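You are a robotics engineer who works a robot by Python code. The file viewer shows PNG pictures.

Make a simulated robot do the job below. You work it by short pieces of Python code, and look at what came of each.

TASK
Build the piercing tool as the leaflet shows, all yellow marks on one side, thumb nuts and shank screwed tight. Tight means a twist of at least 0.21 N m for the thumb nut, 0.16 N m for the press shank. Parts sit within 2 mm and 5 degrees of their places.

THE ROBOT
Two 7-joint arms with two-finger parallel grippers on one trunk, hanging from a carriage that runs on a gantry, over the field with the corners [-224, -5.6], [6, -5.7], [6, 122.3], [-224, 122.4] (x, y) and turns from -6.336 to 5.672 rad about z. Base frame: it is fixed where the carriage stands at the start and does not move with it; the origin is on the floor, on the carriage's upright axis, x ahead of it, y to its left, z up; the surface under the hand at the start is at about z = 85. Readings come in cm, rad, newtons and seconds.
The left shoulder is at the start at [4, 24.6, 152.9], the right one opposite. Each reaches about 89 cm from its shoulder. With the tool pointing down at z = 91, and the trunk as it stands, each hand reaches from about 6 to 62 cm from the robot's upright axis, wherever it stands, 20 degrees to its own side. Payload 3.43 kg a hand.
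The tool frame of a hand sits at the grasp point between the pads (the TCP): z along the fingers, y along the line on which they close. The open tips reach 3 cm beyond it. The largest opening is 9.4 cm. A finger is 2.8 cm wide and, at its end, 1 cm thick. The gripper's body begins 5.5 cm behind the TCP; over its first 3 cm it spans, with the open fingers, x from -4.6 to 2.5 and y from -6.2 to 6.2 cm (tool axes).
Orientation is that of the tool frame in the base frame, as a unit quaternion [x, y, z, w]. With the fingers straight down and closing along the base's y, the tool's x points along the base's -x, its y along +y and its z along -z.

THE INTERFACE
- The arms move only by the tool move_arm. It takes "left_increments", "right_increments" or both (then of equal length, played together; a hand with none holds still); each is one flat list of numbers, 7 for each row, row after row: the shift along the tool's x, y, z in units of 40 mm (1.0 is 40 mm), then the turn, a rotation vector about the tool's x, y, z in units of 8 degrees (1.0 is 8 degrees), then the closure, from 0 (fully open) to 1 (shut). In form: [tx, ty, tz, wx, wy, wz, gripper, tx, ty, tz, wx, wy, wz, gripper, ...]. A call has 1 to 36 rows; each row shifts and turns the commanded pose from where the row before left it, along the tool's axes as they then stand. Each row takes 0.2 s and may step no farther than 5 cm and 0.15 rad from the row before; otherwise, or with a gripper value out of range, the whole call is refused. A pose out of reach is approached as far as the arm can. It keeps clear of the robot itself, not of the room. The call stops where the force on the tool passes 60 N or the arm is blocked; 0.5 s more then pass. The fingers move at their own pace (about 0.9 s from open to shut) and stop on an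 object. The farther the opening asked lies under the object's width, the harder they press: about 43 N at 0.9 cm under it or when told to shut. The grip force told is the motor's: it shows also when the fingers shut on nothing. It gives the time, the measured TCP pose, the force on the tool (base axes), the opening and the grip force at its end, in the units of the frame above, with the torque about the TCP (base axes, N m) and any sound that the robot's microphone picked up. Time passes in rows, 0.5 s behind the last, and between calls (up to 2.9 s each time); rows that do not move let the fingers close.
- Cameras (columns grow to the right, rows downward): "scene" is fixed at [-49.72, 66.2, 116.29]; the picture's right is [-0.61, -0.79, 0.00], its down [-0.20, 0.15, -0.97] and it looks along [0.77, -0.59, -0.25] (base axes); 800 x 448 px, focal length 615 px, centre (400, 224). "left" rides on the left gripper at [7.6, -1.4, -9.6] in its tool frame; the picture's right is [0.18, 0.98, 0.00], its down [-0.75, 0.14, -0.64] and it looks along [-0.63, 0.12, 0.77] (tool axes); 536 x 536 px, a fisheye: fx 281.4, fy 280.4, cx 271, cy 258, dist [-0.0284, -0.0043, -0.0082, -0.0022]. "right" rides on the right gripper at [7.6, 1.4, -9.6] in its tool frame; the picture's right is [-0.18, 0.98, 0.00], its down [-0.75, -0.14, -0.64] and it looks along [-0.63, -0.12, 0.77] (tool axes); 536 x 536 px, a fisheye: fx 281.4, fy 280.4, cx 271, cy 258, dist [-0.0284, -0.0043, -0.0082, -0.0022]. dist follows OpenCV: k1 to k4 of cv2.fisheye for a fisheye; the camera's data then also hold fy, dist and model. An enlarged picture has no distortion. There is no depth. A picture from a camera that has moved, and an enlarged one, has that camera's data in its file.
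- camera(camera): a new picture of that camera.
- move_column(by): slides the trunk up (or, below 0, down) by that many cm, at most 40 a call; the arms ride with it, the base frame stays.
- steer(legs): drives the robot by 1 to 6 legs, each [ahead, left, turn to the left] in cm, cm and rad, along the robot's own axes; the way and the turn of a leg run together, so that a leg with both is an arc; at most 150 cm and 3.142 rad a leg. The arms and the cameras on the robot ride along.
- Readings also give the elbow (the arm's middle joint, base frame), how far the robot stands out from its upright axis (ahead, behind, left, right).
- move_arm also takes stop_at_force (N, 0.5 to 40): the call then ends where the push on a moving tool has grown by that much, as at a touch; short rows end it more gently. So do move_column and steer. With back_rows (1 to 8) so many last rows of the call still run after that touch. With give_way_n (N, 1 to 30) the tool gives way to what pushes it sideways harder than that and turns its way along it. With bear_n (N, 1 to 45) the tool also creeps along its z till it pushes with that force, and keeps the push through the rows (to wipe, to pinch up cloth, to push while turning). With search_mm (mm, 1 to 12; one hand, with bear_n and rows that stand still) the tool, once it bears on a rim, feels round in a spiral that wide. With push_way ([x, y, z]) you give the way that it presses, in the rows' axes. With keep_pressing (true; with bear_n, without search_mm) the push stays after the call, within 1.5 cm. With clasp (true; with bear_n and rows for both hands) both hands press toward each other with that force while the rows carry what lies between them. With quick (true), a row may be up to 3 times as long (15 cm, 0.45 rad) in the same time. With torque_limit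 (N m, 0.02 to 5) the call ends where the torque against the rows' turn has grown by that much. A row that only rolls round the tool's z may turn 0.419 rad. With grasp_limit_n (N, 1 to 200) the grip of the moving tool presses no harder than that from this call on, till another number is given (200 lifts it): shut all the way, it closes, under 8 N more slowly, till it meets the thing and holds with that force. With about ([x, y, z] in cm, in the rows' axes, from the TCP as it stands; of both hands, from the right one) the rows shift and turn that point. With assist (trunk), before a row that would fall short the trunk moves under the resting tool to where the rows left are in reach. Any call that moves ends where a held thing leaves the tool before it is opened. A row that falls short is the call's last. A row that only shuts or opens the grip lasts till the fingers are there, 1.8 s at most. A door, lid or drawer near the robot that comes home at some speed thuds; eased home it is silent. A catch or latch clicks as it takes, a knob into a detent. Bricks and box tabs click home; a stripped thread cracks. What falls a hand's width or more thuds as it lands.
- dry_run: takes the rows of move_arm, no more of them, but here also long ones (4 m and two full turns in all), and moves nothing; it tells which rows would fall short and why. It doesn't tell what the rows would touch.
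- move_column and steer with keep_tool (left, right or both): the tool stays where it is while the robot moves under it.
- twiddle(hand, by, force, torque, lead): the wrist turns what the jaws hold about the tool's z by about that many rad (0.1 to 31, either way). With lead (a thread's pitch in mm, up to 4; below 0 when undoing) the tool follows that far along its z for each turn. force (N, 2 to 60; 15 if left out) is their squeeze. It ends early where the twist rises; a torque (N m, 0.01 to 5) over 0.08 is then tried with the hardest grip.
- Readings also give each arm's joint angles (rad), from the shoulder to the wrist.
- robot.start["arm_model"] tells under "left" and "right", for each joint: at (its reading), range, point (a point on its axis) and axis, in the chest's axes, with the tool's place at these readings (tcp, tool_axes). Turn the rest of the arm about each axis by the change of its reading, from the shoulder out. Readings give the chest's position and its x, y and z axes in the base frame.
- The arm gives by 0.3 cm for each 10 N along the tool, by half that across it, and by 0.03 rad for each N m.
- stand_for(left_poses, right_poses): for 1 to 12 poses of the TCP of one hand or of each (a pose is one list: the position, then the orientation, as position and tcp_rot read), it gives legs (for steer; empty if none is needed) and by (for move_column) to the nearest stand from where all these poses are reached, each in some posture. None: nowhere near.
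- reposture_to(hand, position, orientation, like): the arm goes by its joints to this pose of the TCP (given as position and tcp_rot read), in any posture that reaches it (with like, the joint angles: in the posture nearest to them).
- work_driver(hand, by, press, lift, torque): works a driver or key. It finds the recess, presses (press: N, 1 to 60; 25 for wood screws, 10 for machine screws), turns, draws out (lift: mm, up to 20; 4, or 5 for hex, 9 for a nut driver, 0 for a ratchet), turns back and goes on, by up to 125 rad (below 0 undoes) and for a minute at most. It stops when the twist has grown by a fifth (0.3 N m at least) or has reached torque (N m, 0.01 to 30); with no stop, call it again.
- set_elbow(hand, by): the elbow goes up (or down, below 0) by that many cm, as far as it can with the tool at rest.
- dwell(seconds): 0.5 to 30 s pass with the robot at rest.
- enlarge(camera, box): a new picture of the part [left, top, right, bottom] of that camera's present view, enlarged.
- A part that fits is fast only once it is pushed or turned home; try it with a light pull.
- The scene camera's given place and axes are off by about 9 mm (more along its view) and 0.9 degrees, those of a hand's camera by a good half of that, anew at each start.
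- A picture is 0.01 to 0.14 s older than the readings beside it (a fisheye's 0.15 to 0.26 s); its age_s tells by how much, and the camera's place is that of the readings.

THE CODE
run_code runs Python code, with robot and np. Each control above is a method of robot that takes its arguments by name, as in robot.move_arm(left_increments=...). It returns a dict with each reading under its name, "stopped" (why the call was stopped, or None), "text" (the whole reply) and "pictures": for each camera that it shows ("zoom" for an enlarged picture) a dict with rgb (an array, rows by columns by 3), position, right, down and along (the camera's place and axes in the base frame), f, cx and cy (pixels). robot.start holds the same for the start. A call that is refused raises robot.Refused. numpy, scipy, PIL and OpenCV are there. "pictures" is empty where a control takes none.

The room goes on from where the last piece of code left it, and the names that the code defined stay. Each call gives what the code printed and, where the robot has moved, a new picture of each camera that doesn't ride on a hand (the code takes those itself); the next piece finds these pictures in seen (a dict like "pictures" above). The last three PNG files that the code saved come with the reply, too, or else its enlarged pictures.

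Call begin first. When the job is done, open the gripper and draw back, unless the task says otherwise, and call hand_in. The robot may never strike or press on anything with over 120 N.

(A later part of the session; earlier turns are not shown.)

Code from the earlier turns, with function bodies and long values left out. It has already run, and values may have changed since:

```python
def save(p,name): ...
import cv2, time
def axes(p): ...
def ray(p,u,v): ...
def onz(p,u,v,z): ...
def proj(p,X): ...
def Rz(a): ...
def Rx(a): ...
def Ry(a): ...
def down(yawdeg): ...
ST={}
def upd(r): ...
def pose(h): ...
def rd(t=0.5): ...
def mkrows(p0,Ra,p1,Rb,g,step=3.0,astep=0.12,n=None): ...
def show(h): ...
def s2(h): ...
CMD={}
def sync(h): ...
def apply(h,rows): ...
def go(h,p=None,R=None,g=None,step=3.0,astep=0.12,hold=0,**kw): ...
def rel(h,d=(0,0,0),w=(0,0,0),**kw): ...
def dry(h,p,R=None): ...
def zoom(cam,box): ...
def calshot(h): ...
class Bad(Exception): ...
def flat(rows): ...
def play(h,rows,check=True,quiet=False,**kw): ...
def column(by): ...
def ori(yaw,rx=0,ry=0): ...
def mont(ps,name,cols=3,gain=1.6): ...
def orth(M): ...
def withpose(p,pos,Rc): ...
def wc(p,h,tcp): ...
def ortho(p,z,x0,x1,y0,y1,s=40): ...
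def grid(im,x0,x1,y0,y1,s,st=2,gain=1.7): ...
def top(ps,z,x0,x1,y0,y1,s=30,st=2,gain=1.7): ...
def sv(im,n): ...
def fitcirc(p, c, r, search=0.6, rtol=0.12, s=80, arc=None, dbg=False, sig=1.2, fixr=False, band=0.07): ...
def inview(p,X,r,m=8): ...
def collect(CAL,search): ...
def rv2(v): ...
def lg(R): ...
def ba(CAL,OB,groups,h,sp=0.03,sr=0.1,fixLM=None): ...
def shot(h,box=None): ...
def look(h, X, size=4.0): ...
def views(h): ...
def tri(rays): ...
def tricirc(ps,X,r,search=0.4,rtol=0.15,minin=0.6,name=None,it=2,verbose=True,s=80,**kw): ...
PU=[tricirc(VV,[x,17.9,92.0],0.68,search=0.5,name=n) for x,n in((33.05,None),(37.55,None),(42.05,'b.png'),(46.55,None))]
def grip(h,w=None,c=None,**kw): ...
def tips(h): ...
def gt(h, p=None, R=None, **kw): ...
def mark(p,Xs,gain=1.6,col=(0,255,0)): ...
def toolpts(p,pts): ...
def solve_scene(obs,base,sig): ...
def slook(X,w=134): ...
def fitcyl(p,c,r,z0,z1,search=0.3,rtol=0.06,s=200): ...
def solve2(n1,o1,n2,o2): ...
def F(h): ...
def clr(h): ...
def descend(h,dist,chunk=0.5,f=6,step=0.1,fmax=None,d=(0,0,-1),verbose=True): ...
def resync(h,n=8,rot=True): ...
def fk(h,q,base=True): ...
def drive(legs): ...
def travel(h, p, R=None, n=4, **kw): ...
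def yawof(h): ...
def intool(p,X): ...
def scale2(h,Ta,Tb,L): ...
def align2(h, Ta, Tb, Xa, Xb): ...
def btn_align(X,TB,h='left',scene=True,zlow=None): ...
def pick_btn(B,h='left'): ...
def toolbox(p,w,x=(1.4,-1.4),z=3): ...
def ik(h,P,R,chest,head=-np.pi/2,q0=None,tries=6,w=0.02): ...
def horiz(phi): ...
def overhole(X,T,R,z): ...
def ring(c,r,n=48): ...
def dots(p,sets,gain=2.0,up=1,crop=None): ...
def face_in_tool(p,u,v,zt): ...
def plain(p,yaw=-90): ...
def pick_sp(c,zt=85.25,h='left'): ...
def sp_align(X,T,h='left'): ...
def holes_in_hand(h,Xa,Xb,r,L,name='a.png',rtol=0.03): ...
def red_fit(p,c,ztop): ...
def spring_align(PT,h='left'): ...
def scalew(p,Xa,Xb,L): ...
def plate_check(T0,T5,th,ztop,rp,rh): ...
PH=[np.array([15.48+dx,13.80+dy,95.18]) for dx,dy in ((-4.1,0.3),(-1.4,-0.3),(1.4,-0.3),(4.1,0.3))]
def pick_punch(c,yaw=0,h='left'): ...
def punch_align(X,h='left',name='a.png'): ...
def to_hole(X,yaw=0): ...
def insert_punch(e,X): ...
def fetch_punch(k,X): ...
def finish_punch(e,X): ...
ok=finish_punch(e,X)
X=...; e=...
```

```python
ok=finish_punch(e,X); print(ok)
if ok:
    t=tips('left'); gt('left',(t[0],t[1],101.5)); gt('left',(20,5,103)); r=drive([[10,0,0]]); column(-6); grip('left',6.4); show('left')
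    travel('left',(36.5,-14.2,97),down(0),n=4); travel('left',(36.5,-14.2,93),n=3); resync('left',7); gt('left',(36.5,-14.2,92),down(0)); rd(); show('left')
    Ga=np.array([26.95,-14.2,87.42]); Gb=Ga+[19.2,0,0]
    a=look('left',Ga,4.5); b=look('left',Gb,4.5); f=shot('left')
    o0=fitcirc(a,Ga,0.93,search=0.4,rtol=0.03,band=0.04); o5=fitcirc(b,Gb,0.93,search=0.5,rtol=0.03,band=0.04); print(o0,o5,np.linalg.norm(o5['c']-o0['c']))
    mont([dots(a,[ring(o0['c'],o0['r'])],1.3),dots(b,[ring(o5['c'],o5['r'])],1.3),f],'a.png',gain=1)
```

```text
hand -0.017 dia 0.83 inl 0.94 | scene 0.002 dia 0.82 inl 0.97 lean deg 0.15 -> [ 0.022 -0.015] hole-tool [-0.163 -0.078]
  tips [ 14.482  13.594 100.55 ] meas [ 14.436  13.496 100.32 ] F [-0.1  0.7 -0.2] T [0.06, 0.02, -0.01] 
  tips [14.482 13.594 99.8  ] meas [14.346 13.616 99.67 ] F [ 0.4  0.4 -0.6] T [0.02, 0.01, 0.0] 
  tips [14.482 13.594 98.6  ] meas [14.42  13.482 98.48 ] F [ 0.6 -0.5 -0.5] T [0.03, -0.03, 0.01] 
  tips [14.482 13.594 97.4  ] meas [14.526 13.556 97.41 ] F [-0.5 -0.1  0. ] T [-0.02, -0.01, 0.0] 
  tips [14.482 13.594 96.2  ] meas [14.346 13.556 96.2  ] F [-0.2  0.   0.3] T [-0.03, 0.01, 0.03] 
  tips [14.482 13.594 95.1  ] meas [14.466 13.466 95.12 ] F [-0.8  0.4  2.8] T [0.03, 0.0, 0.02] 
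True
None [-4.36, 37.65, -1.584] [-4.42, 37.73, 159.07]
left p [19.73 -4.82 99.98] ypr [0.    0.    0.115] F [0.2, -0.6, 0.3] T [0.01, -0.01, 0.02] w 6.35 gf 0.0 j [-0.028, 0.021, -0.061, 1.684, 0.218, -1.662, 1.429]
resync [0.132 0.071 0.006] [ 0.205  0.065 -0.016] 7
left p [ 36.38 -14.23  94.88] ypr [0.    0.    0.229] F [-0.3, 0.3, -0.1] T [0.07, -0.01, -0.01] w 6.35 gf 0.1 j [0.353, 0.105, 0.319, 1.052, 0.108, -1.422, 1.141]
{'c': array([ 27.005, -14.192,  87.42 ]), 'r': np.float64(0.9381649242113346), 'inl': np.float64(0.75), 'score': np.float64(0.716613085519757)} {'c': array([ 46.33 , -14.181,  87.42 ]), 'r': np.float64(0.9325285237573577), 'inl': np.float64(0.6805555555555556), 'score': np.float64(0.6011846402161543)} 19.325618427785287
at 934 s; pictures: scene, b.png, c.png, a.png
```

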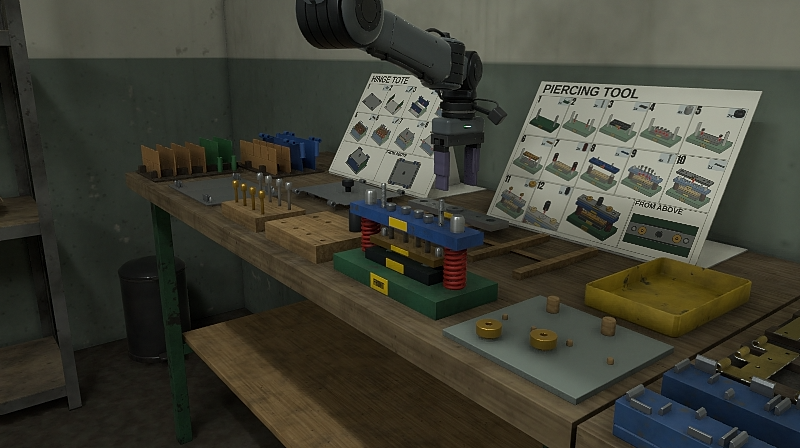

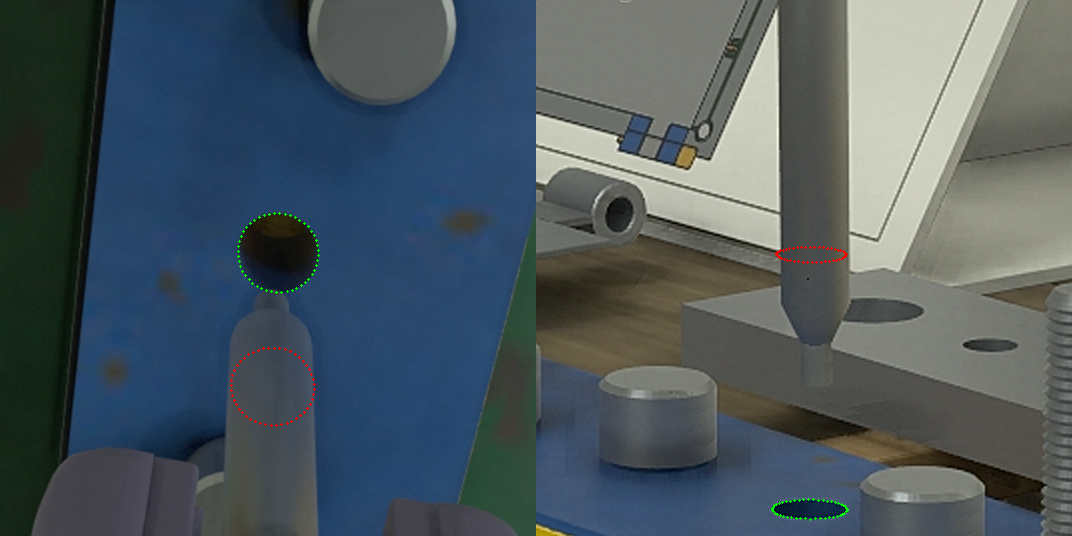

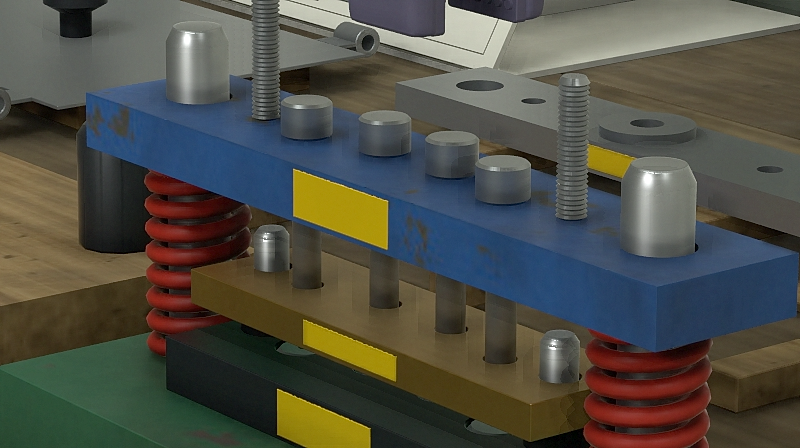

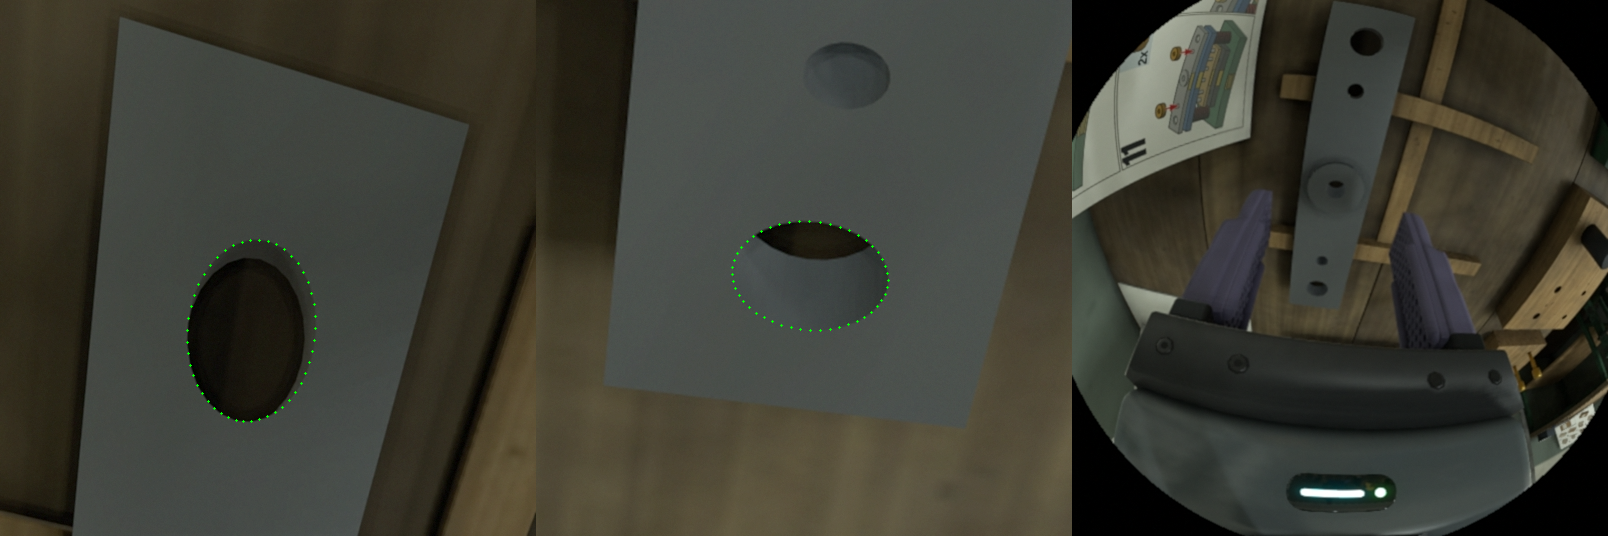

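```python
Xa,Xb=scalew(a,o0['c'],o5['c'],19.2); c=(Xa+Xb)/2; d=Xb-Xa; yaw=np.degrees(np.arctan2(d[1],d[0])); print(c,yaw)
gt('left',(c[0],c[1],88.5),down(yaw)); r=descend('left',2.3,chunk=2.3,step=0.25,f=5)
grip('left',0,grasp_limit_n=200); rd(); show('left')
rel('left',(0,0,1),step=0.25); rd(); show('left'); rel('left',(0,0,4),step=1); rd(); show('left')
tp=dict(tcp=CMD['left'])
Ta,Tb=holes_in_hand('left',*toolpts(tp,[[6.4,0,1.7],[-6.4,0,1.7]]),0.45,12.8,rtol=0.06); print(Ta,Tb)
Xn=toolpts(tp,[9.6,0,(Ta[2]+Tb[2])/2]); a=look('left',Xn,4.5); on=fitcirc(a,Xn,0.935,search=0.4,rtol=0.03,band=0.04); print(intool(a,on['c']),on); sv(dots(a,[ring(on['c'],on['r'])]),'b.png')
```

```text
[ 36.617 -14.193  87.529] 0.031230118123203976
  tips [ 36.617 -14.193  86.2  ] meas [ 36.62  -14.324  86.13 ] F [-0.7  0.3 -0.6] T [0.01, 0.01, -0.03] 
left p [ 36.55 -14.21  89.09] ypr [0.115 0.344 0.   ] F [-0.9, 0.5, 0.1] T [0.06, -0.61, 0.0] w 4.55 gf 43.2 j [0.44, 0.126, 0.34, 0.75, 0.093, -1.21, 1.138]
left p [ 36.66 -14.27  90.12] ypr [ 0.115 -0.     0.229] F [0.3, 0.3, -9.3] T [-0.01, 0.01, 0.0] w 4.55 gf 42.6 j [0.424, 0.122, 0.337, 0.806, 0.101, -1.246, 1.134]
left p [ 36.53 -14.05  94.1 ] ypr [ 0.115 -0.     0.229] F [0.2, 1.1, -9.7] T [0.01, 0.0, 0.02] w 4.55 gf 43.0 j [0.368, 0.106, 0.325, 1.011, 0.124, -1.393, 1.122]
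[6.43  0.008 1.7  ] [-6.401  0.021  1.7  ] 12.830928649038885 1.0 0.9861111111111112 0.479006418845202 0.4750053282975504
[6.433 0.006 1.674] [-6.367  0.019  1.674]
[9.63  0.003 1.674] {'c': array([ 26.987, -14.195,  92.526]), 'r': np.float64(0.9324032858404895), 'inl': np.float64(0.8055555555555556), 'score': np.float64(0.42429604879546196)}
at 943 s; pictures: scene, a.png, b.png
```

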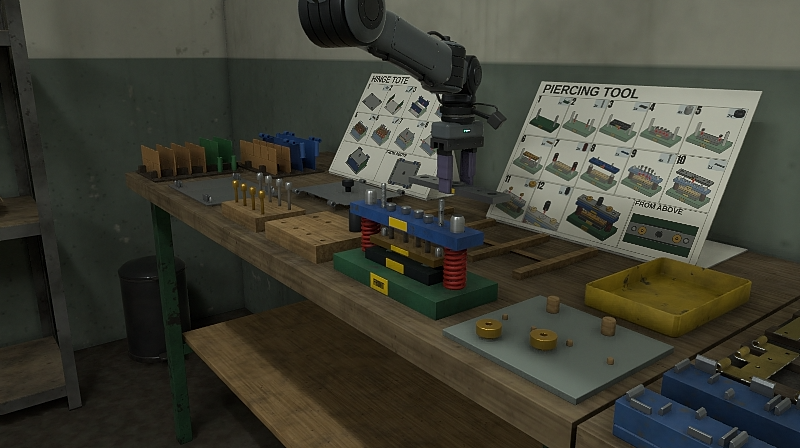

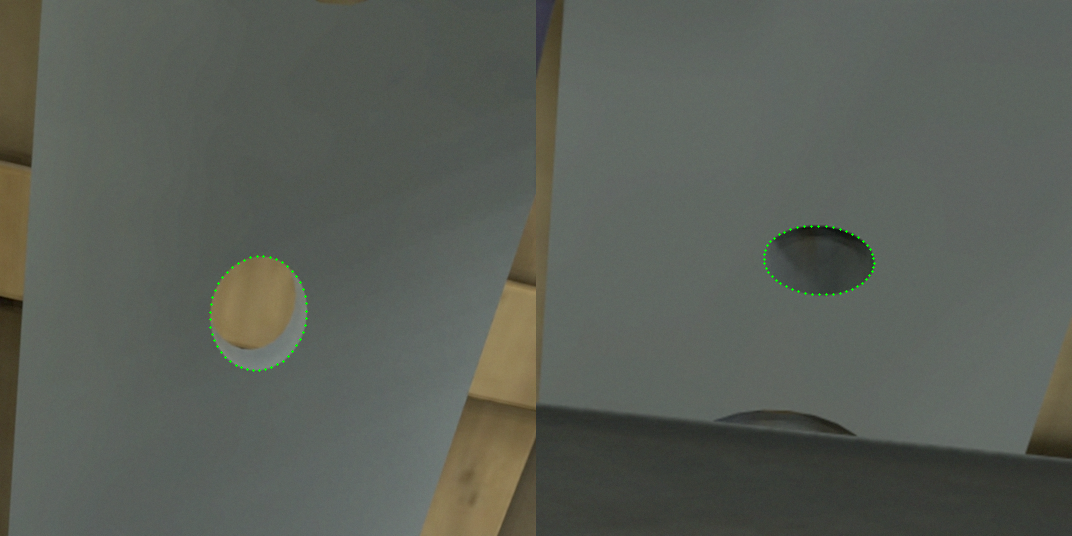

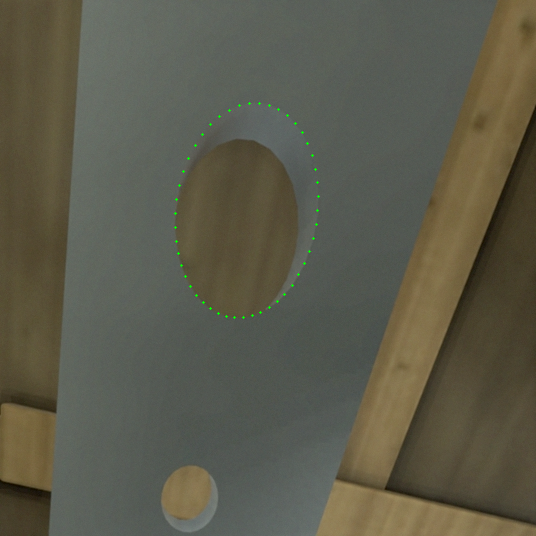

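```python
T0=np.array([6.433,0.006,1.674]); T5=np.array([-6.367,0.019,1.674])
column(6); r=drive([[-5,0,0]]); t=tips('left'); gt('left',(t[0],t[1],100.5),step=1.5); travel('left',(15.47,0,100.5),down(0),n=4,step=2); travel('left',(15.47,10.2,100.5),n=4,step=1.5); resync('left',8); gt('left',(15.47,10.2,99.6),down(0),step=1); rd(); show('left')
STD=[np.array([15.48+dx,13.8,98.6]) for dx in(-6.4,6.4)]
a=look('left',STD[0],3.5); b=look('left',STD[1],3.5)
g0=fitcirc(a,STD[0],0.28,search=0.4,s=120,band=0.03,rtol=0.12); g5=fitcirc(b,STD[1],0.28,search=0.5,s=120,band=0.03,rtol=0.12)
for g_ in(g0,g5): print(g_['c'],g_['r'],g_['inl'])
mont([dots(a,[ring(g0['c'],g0['r'])],1.3),dots(b,[ring(g5['c'],g5['r'])],1.3)],'a.png',cols=2,gain=1)
```

```text
None [-4.26, 42.63, -1.582] [-4.17, 42.81, 159.06]
resync [-0.039  0.019  0.074] [0.    0.    0.093] 8
left p [ 15.44  10.23 102.53] ypr [0.115 0.    0.   ] F [0.4, 0.2, -9.8] T [0.01, -0.03, 0.01] w 4.55 gf 42.8 j [-0.29, 0.063, -0.241, 1.843, 0.386, -1.543, 1.447]
[ 9.202 13.86  98.6  ] 0.30281300517465154 1.0
[21.403 13.602 98.6  ] 0.29115957473902987 0.4305555555555556
at 956 s; pictures: scene, a.png
```

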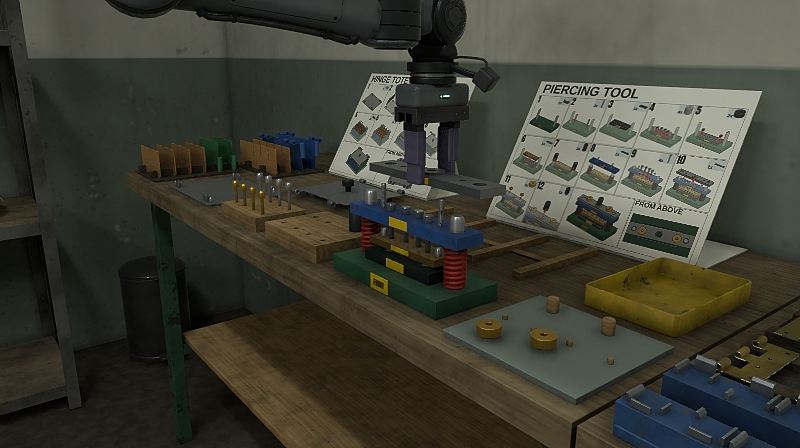

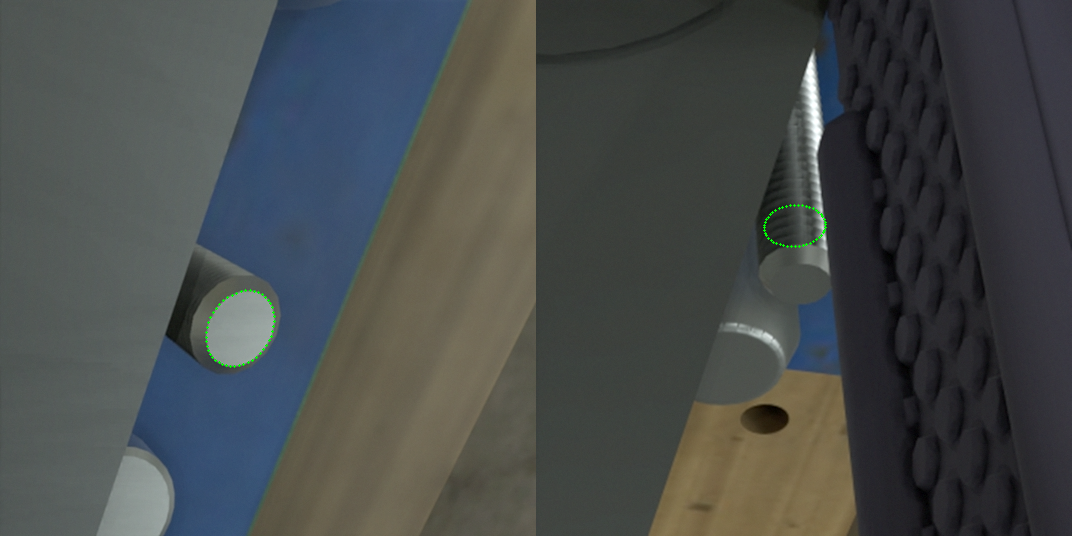

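```python
X5=onz(b,264,282,98.6); g5=fitcirc(b,X5,0.3,search=0.08,s=120,band=0.025,rtol=0.04); print(X5,g5)
im0=dots(b,[ring(g5['c'],g5['r'])],1.3)
Xa,Xb=scalew(a,g0['c'],g5['c'],12.8); print(Xa,Xb)
p,R=align2('left',T0,T5,Xa,Xb)
go('left',p,R,step=1); rel('left',(0,0,Xa[2]+0.2-tips('left')[2]),step=0.2,stop_at_force=4); rd(); show('left')
X0,X5=toolpts(dict(tcp=CMD['left']),[T0,T5]); a=look('left',X0-[0,0,1],3.0); z=slook(np.array([15.5,13.85,98]),170)
mont([im0,dots(a,[ring(X0,0.475),ring(X0-[0,0,1.2],0.475),ring([X0[0],X0[1],Xa[2]],0.3)],1.5)],'a.png',cols=2,gain=1); sv(dots(z,[],1.5),'c.png')
```

```text
[22.175 13.852 98.6  ] {'c': array([22.205, 13.858, 98.6  ]), 'r': np.float64(0.3002334813542705), 'inl': np.float64(0.6111111111111112), 'score': np.float64(0.49333143692408815)}
[ 9.18  13.788 98.805] [21.98  13.787 98.805]
turn -0.06598437371486343 shift [0.143 3.575]
left p [ 15.62  13.76 102.05] ypr [0.115 0.    0.   ] F [0.3, -0.6, -9.4] T [-0.02, -0.03, -0.02] w 4.55 gf 43.0 j [-0.389, 0.072, -0.246, 1.899, 0.4, -1.499, 1.442]
at 959 s; pictures: scene, a.png, c.png
```

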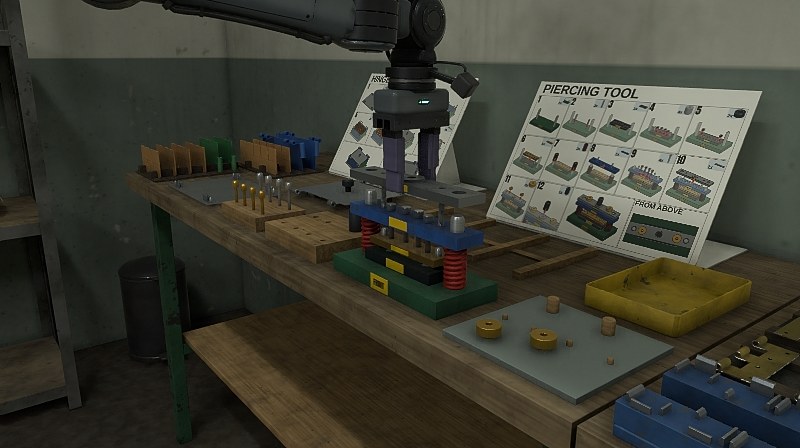

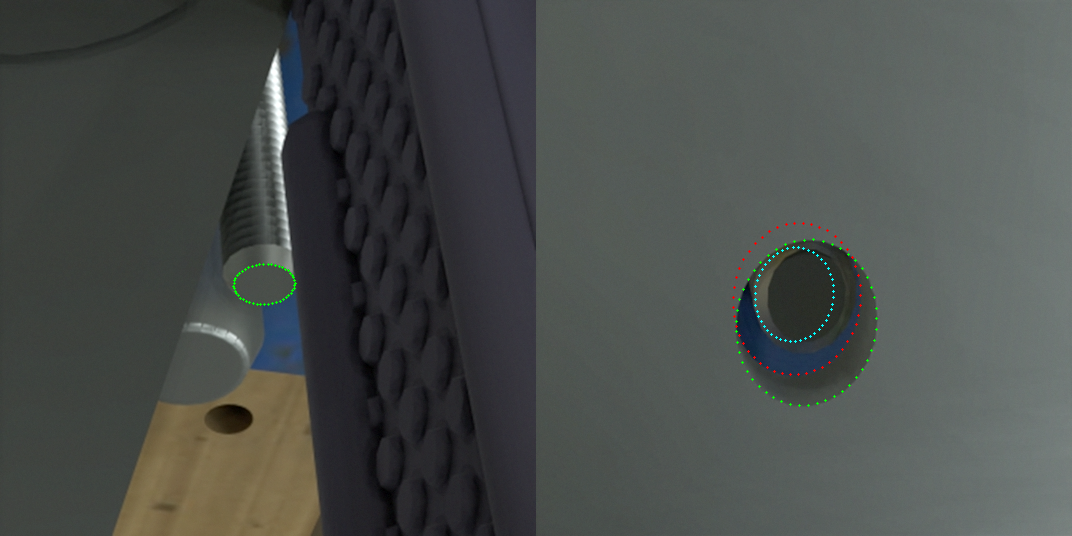

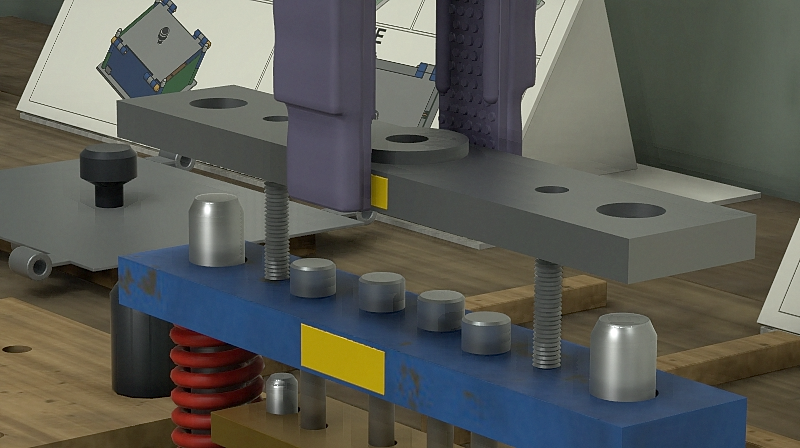

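```python
rel('left',(0.0,0.08,0))
r=descend('left',3.5,chunk=0.5,f=6)
z=slook(np.array([15.5,13.85,96]),170); sv(dots(z,[],1.5),'c.png')
```

```text
tips [15.613 13.855 98.505] meas [15.51 13.92 98.48] F [ 0.6  0.1 -9.7] T [0.01, 0.03, -0.02] 
  tips [15.613 13.855 98.005] meas [15.45 13.83 97.92] F [ -0.4   0.4 -10.7] T [-0.02, -0.02, 0.01] 
  tips [15.613 13.855 97.505] meas [15.57 13.84 97.51] F [-0.6  1.  -9.5] T [0.01, -0.01, -0.02] 
  tips [15.613 13.855 97.005] meas [15.64 13.95 97.04] F [-0.3  0.2 -9.3] T [0.01, -0.02, -0.02] 
  tips [15.613 13.855 96.505] meas [15.52 13.76 96.55] F [ 2.   0.6 -9.3] T [-0.02, -0.02, -0.01] 
  tips [15.613 13.855 96.005] meas [15.656 13.884 96.02 ] F [-0.3 -1.1 -8.3] T [-0.02, 0.04, -0.02] 
  tips [15.613 13.855 96.03 ] meas [15.646 13.92  96.03 ] F [ 0.4 -0.5 -9.2] T [-0.02, 0.05, -0.04] stopped in row 3 (left hand): the force on the tool changed by as much
at 970 s; pictures: scene, c.png
```

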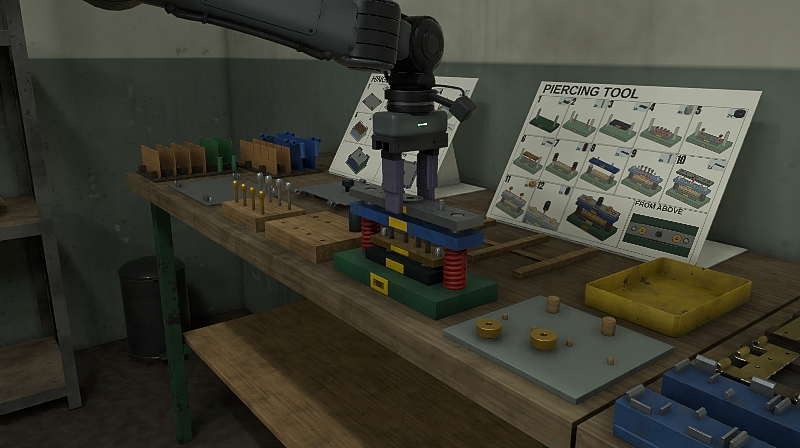

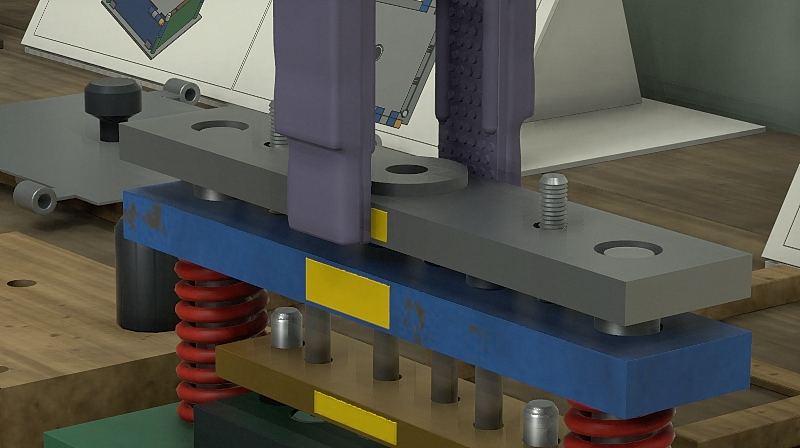

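```python
for k in range(4):
    rel('left',(0,0,-0.08),hold=2); print(F('left'),ST['left_wrist_torque'],ST['left_position'])
    if F('left')[2]>-4: break
grip('left',6.4); rd(); rel('left',(0,0,5),step=1,stop_at_force=5); rd()
z=slook(np.array([15.5,13.85,95]),180); sv(dots(z,[],1.5),'c.png')
z=slook(np.array([-7.5,17,86.5]),134); sv(dots(z,[],2),'b.png')
clr('left'); travel('left',(15.5,6.5,103),down(-90),n=6); resync('left',6); gt('left',(15.5,6.5,103),down(-90)); rd()
V=views('left'); sv(top(V,97.25,2,29,8,20,s=45),'a.png'); VT=V
```

```text
[-0.1  1.  -6.3] [0.01, 0.07, 0.01] [15.63, 13.85, 99.02]
[-0.3  1.  -6.1] [0.02, 0.03, -0.01] [15.63, 13.85, 99.02]
[-0.7  1.8 -3.2] [-0.03, 0.08, -0.05] [15.65, 13.84, 99.01]
resync [-0.059 -0.043  0.084] [ 0.067 -0.073 -0.154] 6
at 985 s; pictures: scene, c.png, b.png, a.png
```

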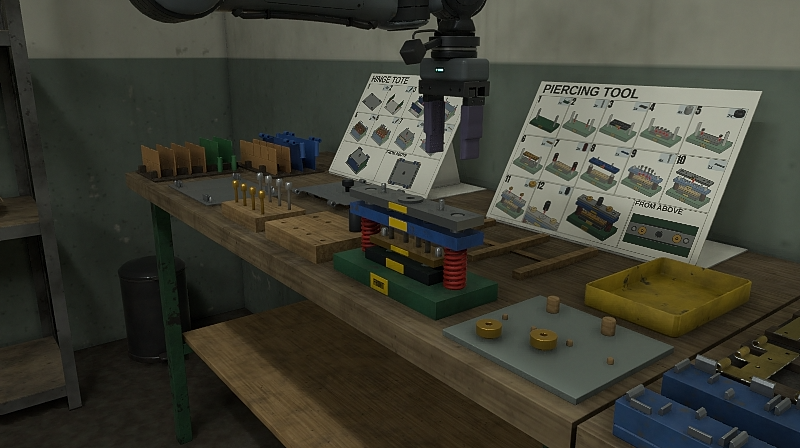

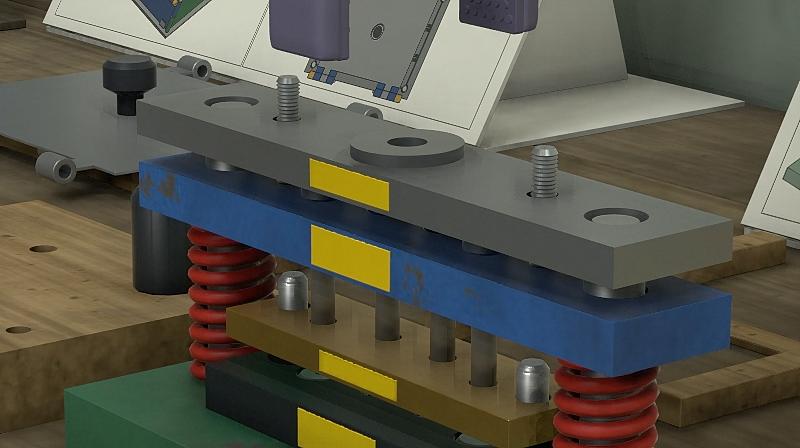

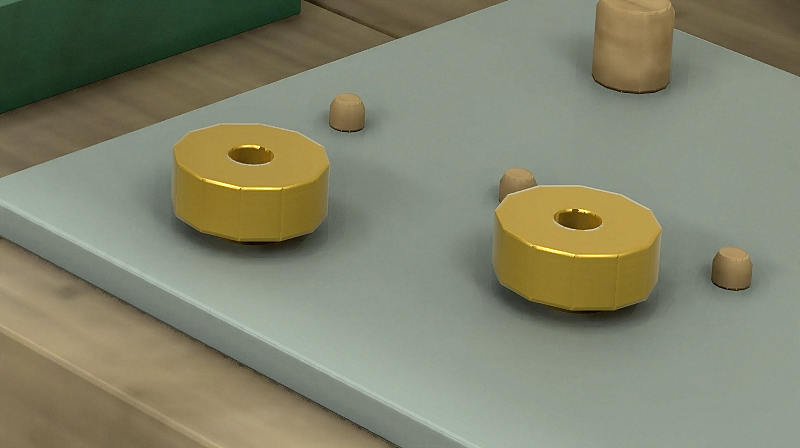

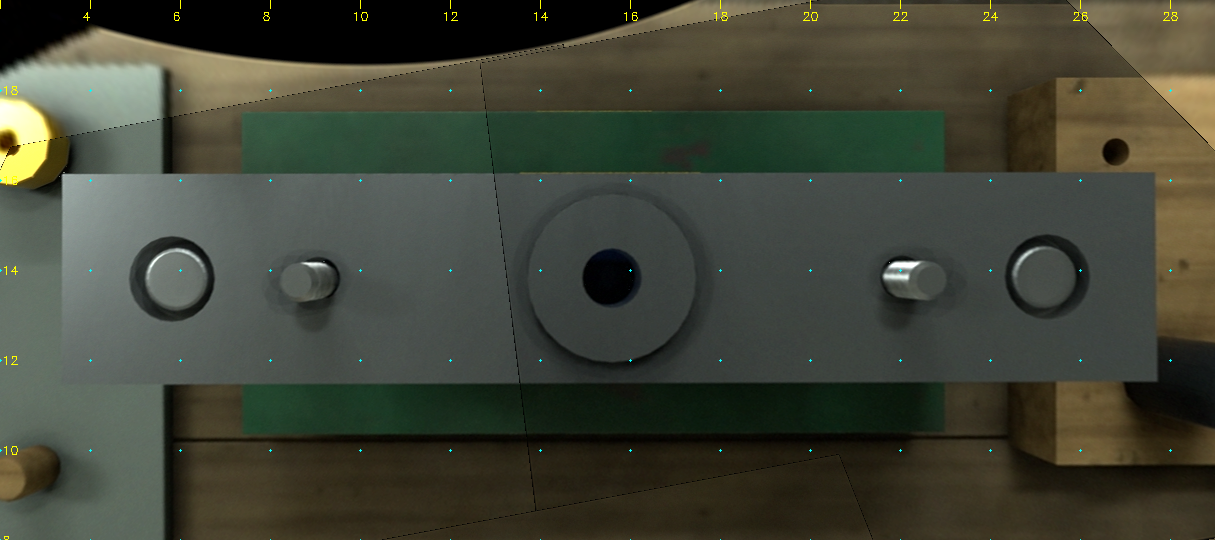

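```python
gt('left',(13,8,103)); r=drive([[-3,-12,0]]); grip('left',3.9); show('left')
travel('left',(-5.6,10.6,97),down(-90),n=4); rd()
NZ=87.4
w1=look('left',[-4.6,18.25,NZ],5); o=fitcirc(w1,[-4.6,18.25,NZ],0.43,search=0.4); print(o)
travel('left',(o['c'][0],o['c'][1],90),n=3); resync('left',7); gt('left',(o['c'][0],o['c'][1],89),down(-90)); rd()
w2=look('left',[-4.6,18.25,NZ],5); o2=fitcirc(w2,[-4.6,18.25,NZ],0.43,search=0.4); print(o2); show('left')
mont([top([w1],NZ,-6.6,-2.6,16.25,20.25,s=134,st=1,gain=1.3),top([w2],NZ,-6.6,-2.6,16.25,20.25,s=134,st=1,gain=1.3)],'a.png',cols=2,gain=1)
```

```text
None [-16.0, 45.93, -1.578] [-16.42, 45.82, 158.89]
left p [  1.03  11.23 105.95] ypr [-90.     -0.081   0.081] F [-0.9, -1.1, 0.6] T [-0.02, 0.01, -0.03] w 3.87 gf 0.0 j [-0.236, 0.021, -0.152, 1.883, -0.227, -1.649, 0.391]
{'c': array([-4.552, 18.399, 87.4  ]), 'r': np.float64(0.4348875104720348), 'inl': np.float64(0.7361111111111112), 'score': np.float64(0.958314467960819)}
resync [-0.    -0.119  0.058] [-0.064 -0.191  0.023] 7
{'c': array([-4.497, 18.217, 87.4  ]), 'r': np.float64(0.4345736521453284), 'inl': np.float64(0.9027777777777778), 'score': np.float64(0.9421100706462529)}
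left p [-4.63 18.44 91.96] ypr [-90.163   0.243  -0.243] F [-0.1, 0.6, 0.1] T [0.02, -0.04, 0.01] w 3.87 gf 0.2 j [-0.244, 0.157, -0.482, 1.531, -0.086, -1.243, 0.597]
at 996 s; pictures: scene, a.png
```

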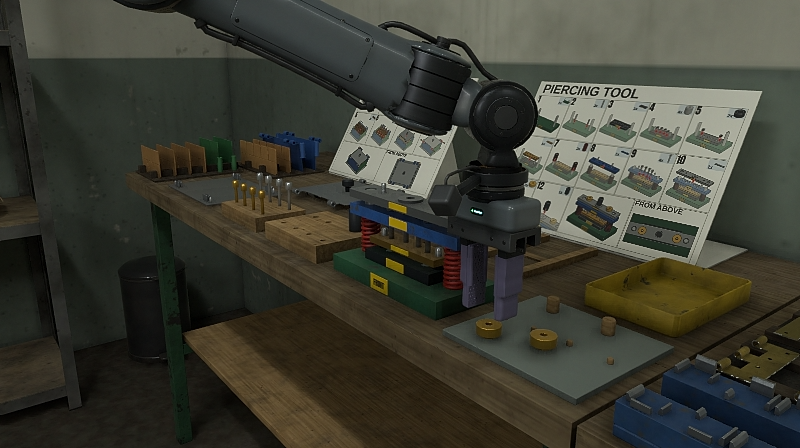

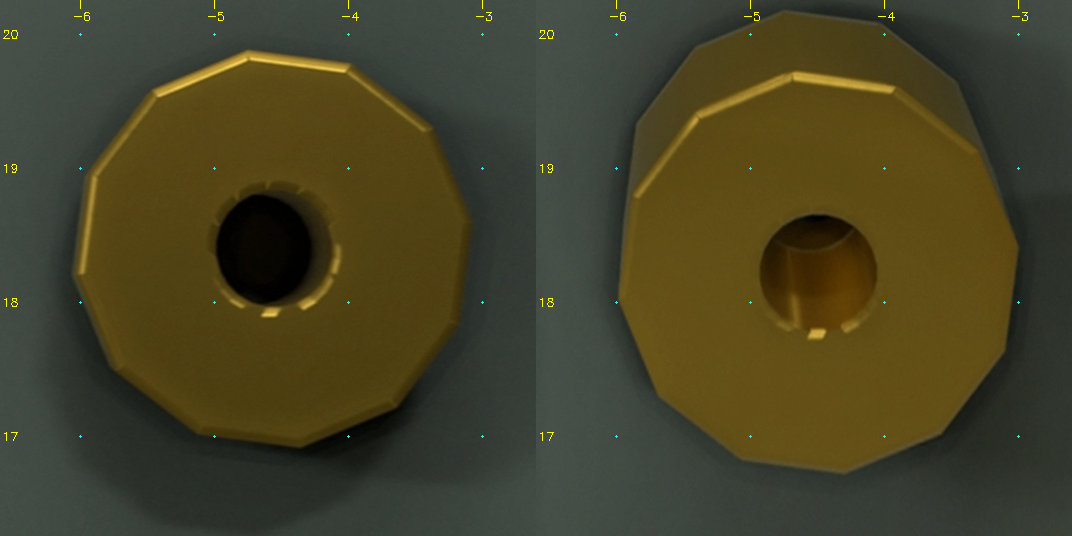

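```python
def pick_nut(c,yaw1,yaw2,zt=86.5,h='left'):
    gt(h,(c[0],c[1],88.2),down(yaw1)); r=descend(h,88.2-zt,chunk=2,step=0.25,f=4)
    grip(h,0,grasp_limit_n=15); rd(); show(h); grip(h,3.7)
    go(h,None,down(yaw2),astep=0.1); grip(h,0,grasp_limit_n=25); rd(); show(h)
    X=np.array([c[0],c[1],NZ]); a=look(h,X,5); o=fitcirc(a,X,0.435,search=0.3); T=intool(a,o['c']); print(o,T)
    rel(h,(0,0,3),step=0.6,stop_at_force=8); rd(); show(h); t=tips(h); z=slook(t); b=look(h,t,5)
    mont([dots(a,[ring(o['c'],0.435)],1.3),dots(b,[ring(toolpts(b,T),0.435)],1.3),dots(z,[[t,t-[0,0,0.9]]],1.5,up=1,crop=(t,224))],'a.png',gain=1)
    return T
TN=pick_nut([-4.5,18.28],-98.3,-8.3)
```

```text
tips [-4.5  18.28 86.5 ] meas [-4.521 18.286 86.39 ] F [-0.4  0.4 -0.6] T [0.01, 0.0, 0.0] 
left p [-4.57 18.22 89.46] ypr [-98.35    0.051  -0.41 ] F [-0.6, 0.5, -0.5] T [0.03, 0.01, 0.0] w 2.91 gf 12.9 j [-0.195, 0.168, -0.513, 1.424, -0.136, -1.166, 0.527]
left p [-4.75 18.23 89.45] ypr [-8.375  0.466  0.081] F [-0.3, 0.2, 0.6] T [-0.05, -0.02, 0.01] w 2.86 gf 24.9 j [-0.291, -0.161, -0.248, 1.396, 0.483, -1.101, 1.196]
{'c': array([-4.324, 18.268, 87.4  ]), 'r': np.float64(0.4407504731144173), 'inl': np.float64(0.6111111111111112), 'score': np.float64(0.5912007702626032)} [-0.176  0.014  2.1  ]
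left p [-4.75 18.31 92.32] ypr [-8.375  0.474  0.195] F [0.3, -0.6, -0.6] T [-0.02, -0.01, -0.02] w 2.86 gf 25.1 j [-0.319, -0.122, -0.312, 1.515, 0.565, -1.19, 1.169]
at 1009 s; pictures: scene, a.png
```

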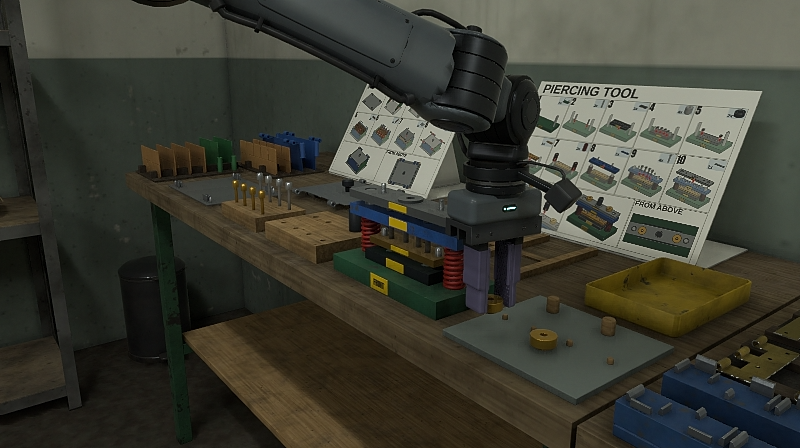

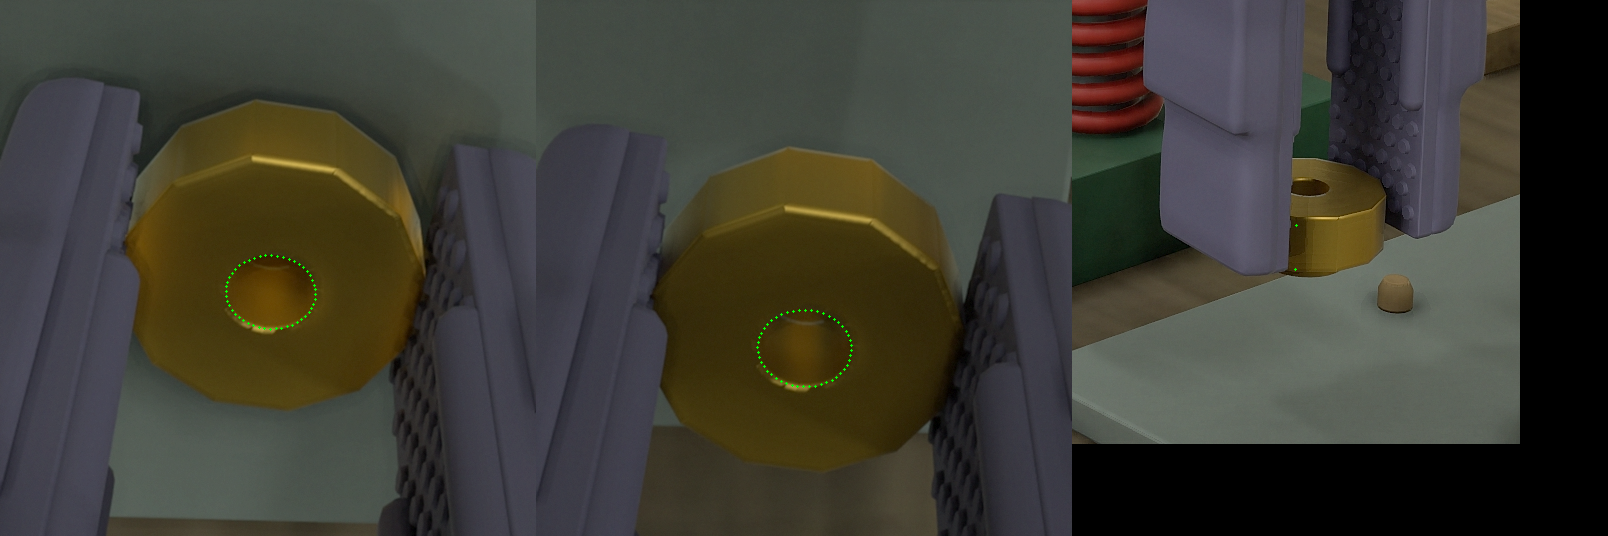

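```python
gt('left',(-6,18,96)); gt('left',(-6,17,101),down(-137)); rd(); t=tips('left'); p,R=CMD['left']
z=slook(t); v=t-z['position']; print(np.degrees(np.arctan2(v[1],v[0])),R[:,1])
def side(z,p,R,x0=-2.5,x1=2.5,z0=0,z1=5,s=107):
    xs=np.arange(x0,x1,1/s); zs=np.arange(z0,z1,1/s); X,Z=np.meshgrid(xs,zs)
    P=p+X[...,None]*R[:,0]+Z[...,None]*R[:,2]; uv=proj(z,P).astype(np.float32)
    return grid(cv2.remap(np.asarray(z['rgb']),uv[...,0],uv[...,1],cv2.INTER_CUBIC),x0,x1,-z1,-z0,s,1,1.8)
b=look('left',t,5); X=toolpts(b,TN)
mont([side(z,p,R),top([b],X[2],X[0]-2,X[0]+2,X[1]-2,X[1]+2,s=134,st=1,gain=1.3)],'a.png',cols=2,gain=1); show('left')
```

```text
-47.871358762778236 [ 0.682 -0.731  0.   ]
left p [ -6.08  16.94 103.94] ypr [-137.078   -0.171   -0.19 ] F [-0.7, 0.6, -0.4] T [0.02, -0.01, 0.01] w 2.86 gf 25.4 j [-0.29, 0.133, -0.431, 1.895, -0.209, -1.578, -0.15]
at 1015 s; pictures: scene, a.png
```

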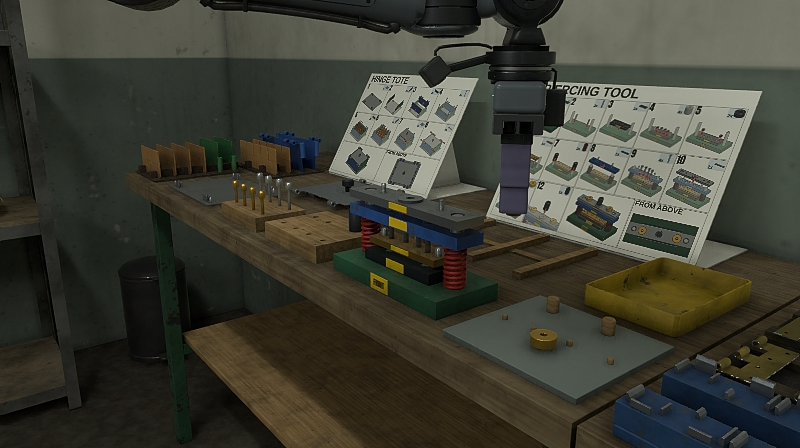

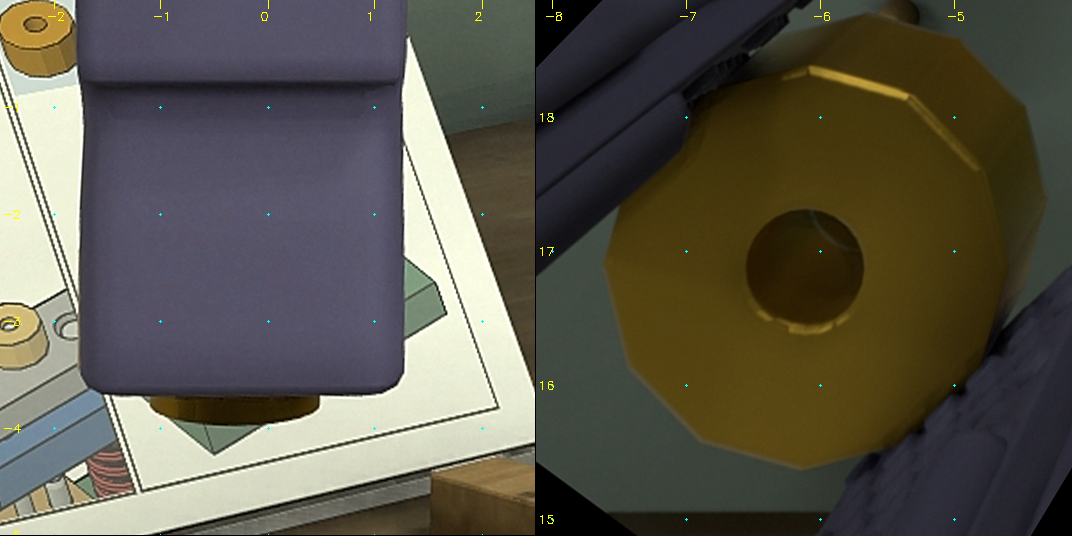

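```python
TN=np.array([-0.08,0.012,1.97])
STD=[np.array([15.5+dx,13.8,98.8]) for dx in(-6.4,6.4)]
def nut_align(X,T,h='left',name='a.png',hand=True):
    rd(); t=tips(h); b=look(h,X+[0,0,1.0],5); z=slook(X+[0,0,1]); Xn=toolpts(b,T)
    os_=fitcirc(b,X,0.3,search=0.35,s=120,band=0.03,rtol=0.05)
    ps=fitcyl(b,X,0.385,97.7,98.5,search=0.35,rtol=0.08)
    pz=fitcyl(z,X,0.385,97.7,98.5,search=0.35,rtol=0.08); nz=fitcyl(z,Xn,0.8,t[2]-0.95,t[2]-0.7,search=0.4,rtol=0.04)
    ez=(pz['pt']-nz['pt'])@pz['n']; ea=(ps['pt']-Xn[:2])@ps['n']
    print('hand top',None if os_ is None else (os_['c'][:2]-Xn[:2],os_['inl']),'hand side %.3f dia %.2f | scene %.3f dia %.2f %.2f'%(ea,ps['dia'],ez,pz['dia'],nz['dia']),'->',solve2(ps['n'],ea,pz['n'],ez))
    mont([dots(b,[ring(os_['c'],0.3),ring([*ps['pt'],97.6],0.39),ring(Xn,0.435)],1.4),dots(z,[ring([*pz['pt'],98.6],0.39),ring([*nz['pt'],t[2]-0.8],0.8)],1.5,up=2,crop=(X+[0,0,1.8],268))],name,cols=2,gain=1)
    return solve2(ps['n'],ea,pz['n'],ez)
column(2)
X=STD[0]; gt('left',(0,13,104),down(-90)); p=overhole(X,TN,down(-90),0); travel('left',(p[0],p[1],104),n=5); resync('left',6); gt('left',(p[0],p[1],103),down(-90)); show('left')
e=nut_align(X,TN)
```

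```text
resync [ 0.034  0.007 -0.137] [ 0.162  0.162 -0.216] 6
left p [  9.08  13.77 106.04] ypr [-89.838   0.243  -0.081] F [0.0, -0.3, -0.5] T [-0.03, 0.02, 0.02] w 2.86 gf 25.0 j [-0.339, -0.023, 0.054, 1.916, -0.038, -1.58, -0.005]
hand top (array([ 0.032, -0.024]), np.float64(0.9027777777777778)) hand side 0.027 dia 0.77 | scene -0.242 dia 0.71 1.55 -> [ 0.075 -0.388]
at 1022 s; pictures: scene, a.png
```

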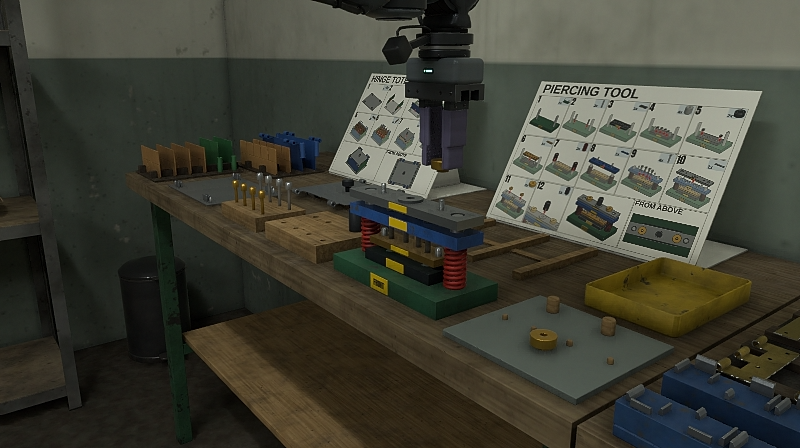

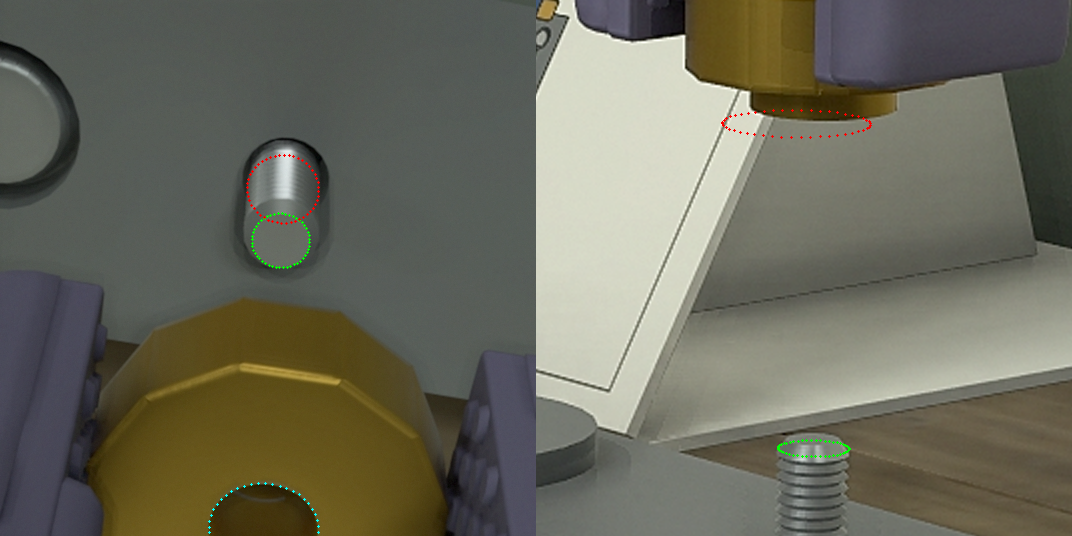

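```python
rel('left',(0.035,0.01,-3.1),step=0.8,stop_at_force=4); rd(); t=tips('left')
def collar_check(X,name='b.png'):
    t=tips('left'); z=slook(X+[0,0,0.5]); pz=fitcyl(z,X,0.385,97.7,98.5,search=0.35,rtol=0.08); nz=fitcyl(z,X,0.8,t[2]-0.58,t[2]-0.45,search=0.3,rtol=0.04)
    print('scene stud-collar',(pz['pt']-nz['pt'])@pz['n'],pz['dia'],nz['dia'])
    b=look('left',X+[0,0,0.8],4); Xn=toolpts(b,TN)
    mont([dots(b,[ring(Xn,0.435)],1.5),dots(z,[ring([*pz['pt'],98.6],0.39),ring([*nz['pt'],t[2]-0.6],0.8)],1.5,up=3,crop=(X+[0,0,0.3],268))],name,cols=2,gain=1); return (pz['pt']-nz['pt'])@pz['n']
ez=collar_check(X)
if abs(ez)<0.08:
    r=descend('left',1.6,chunk=0.4,step=0.05,f=4); collar_check(X,'c.png')
```

```text
scene stud-collar 0.007536927005102113 0.7299912177435122 1.5849176659069546
  tips [ 9.123 13.89  99.5  ] meas [ 9.036 13.943 99.63 ] F [ 0.6  0.2 -0.8] T [0.03, -0.01, 0.01] 
  tips [ 9.123 13.89  99.1  ] meas [ 9.116 13.813 99.32 ] F [0.2 0.6 0.3] T [0.01, 0.01, -0.01] 
  tips [ 9.123 13.89  98.7  ] meas [ 9.016 13.833 98.87 ] F [-0.4  0.1 -0.3] T [0.02, -0.01, 0.0] 
  tips [ 9.123 13.89  98.5  ] meas [ 9.08  13.927 98.5  ] F [-0.2  0.8 -0.3] T [0.08, -0.03, -0.05] stopped in row 10 (left hand): the force on the tool changed by as muc
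scene stud-collar 0.28003692700510735 0.709991458353279 1.6599137699719524
at 1034 s; pictures: scene, b.png, c.png
```

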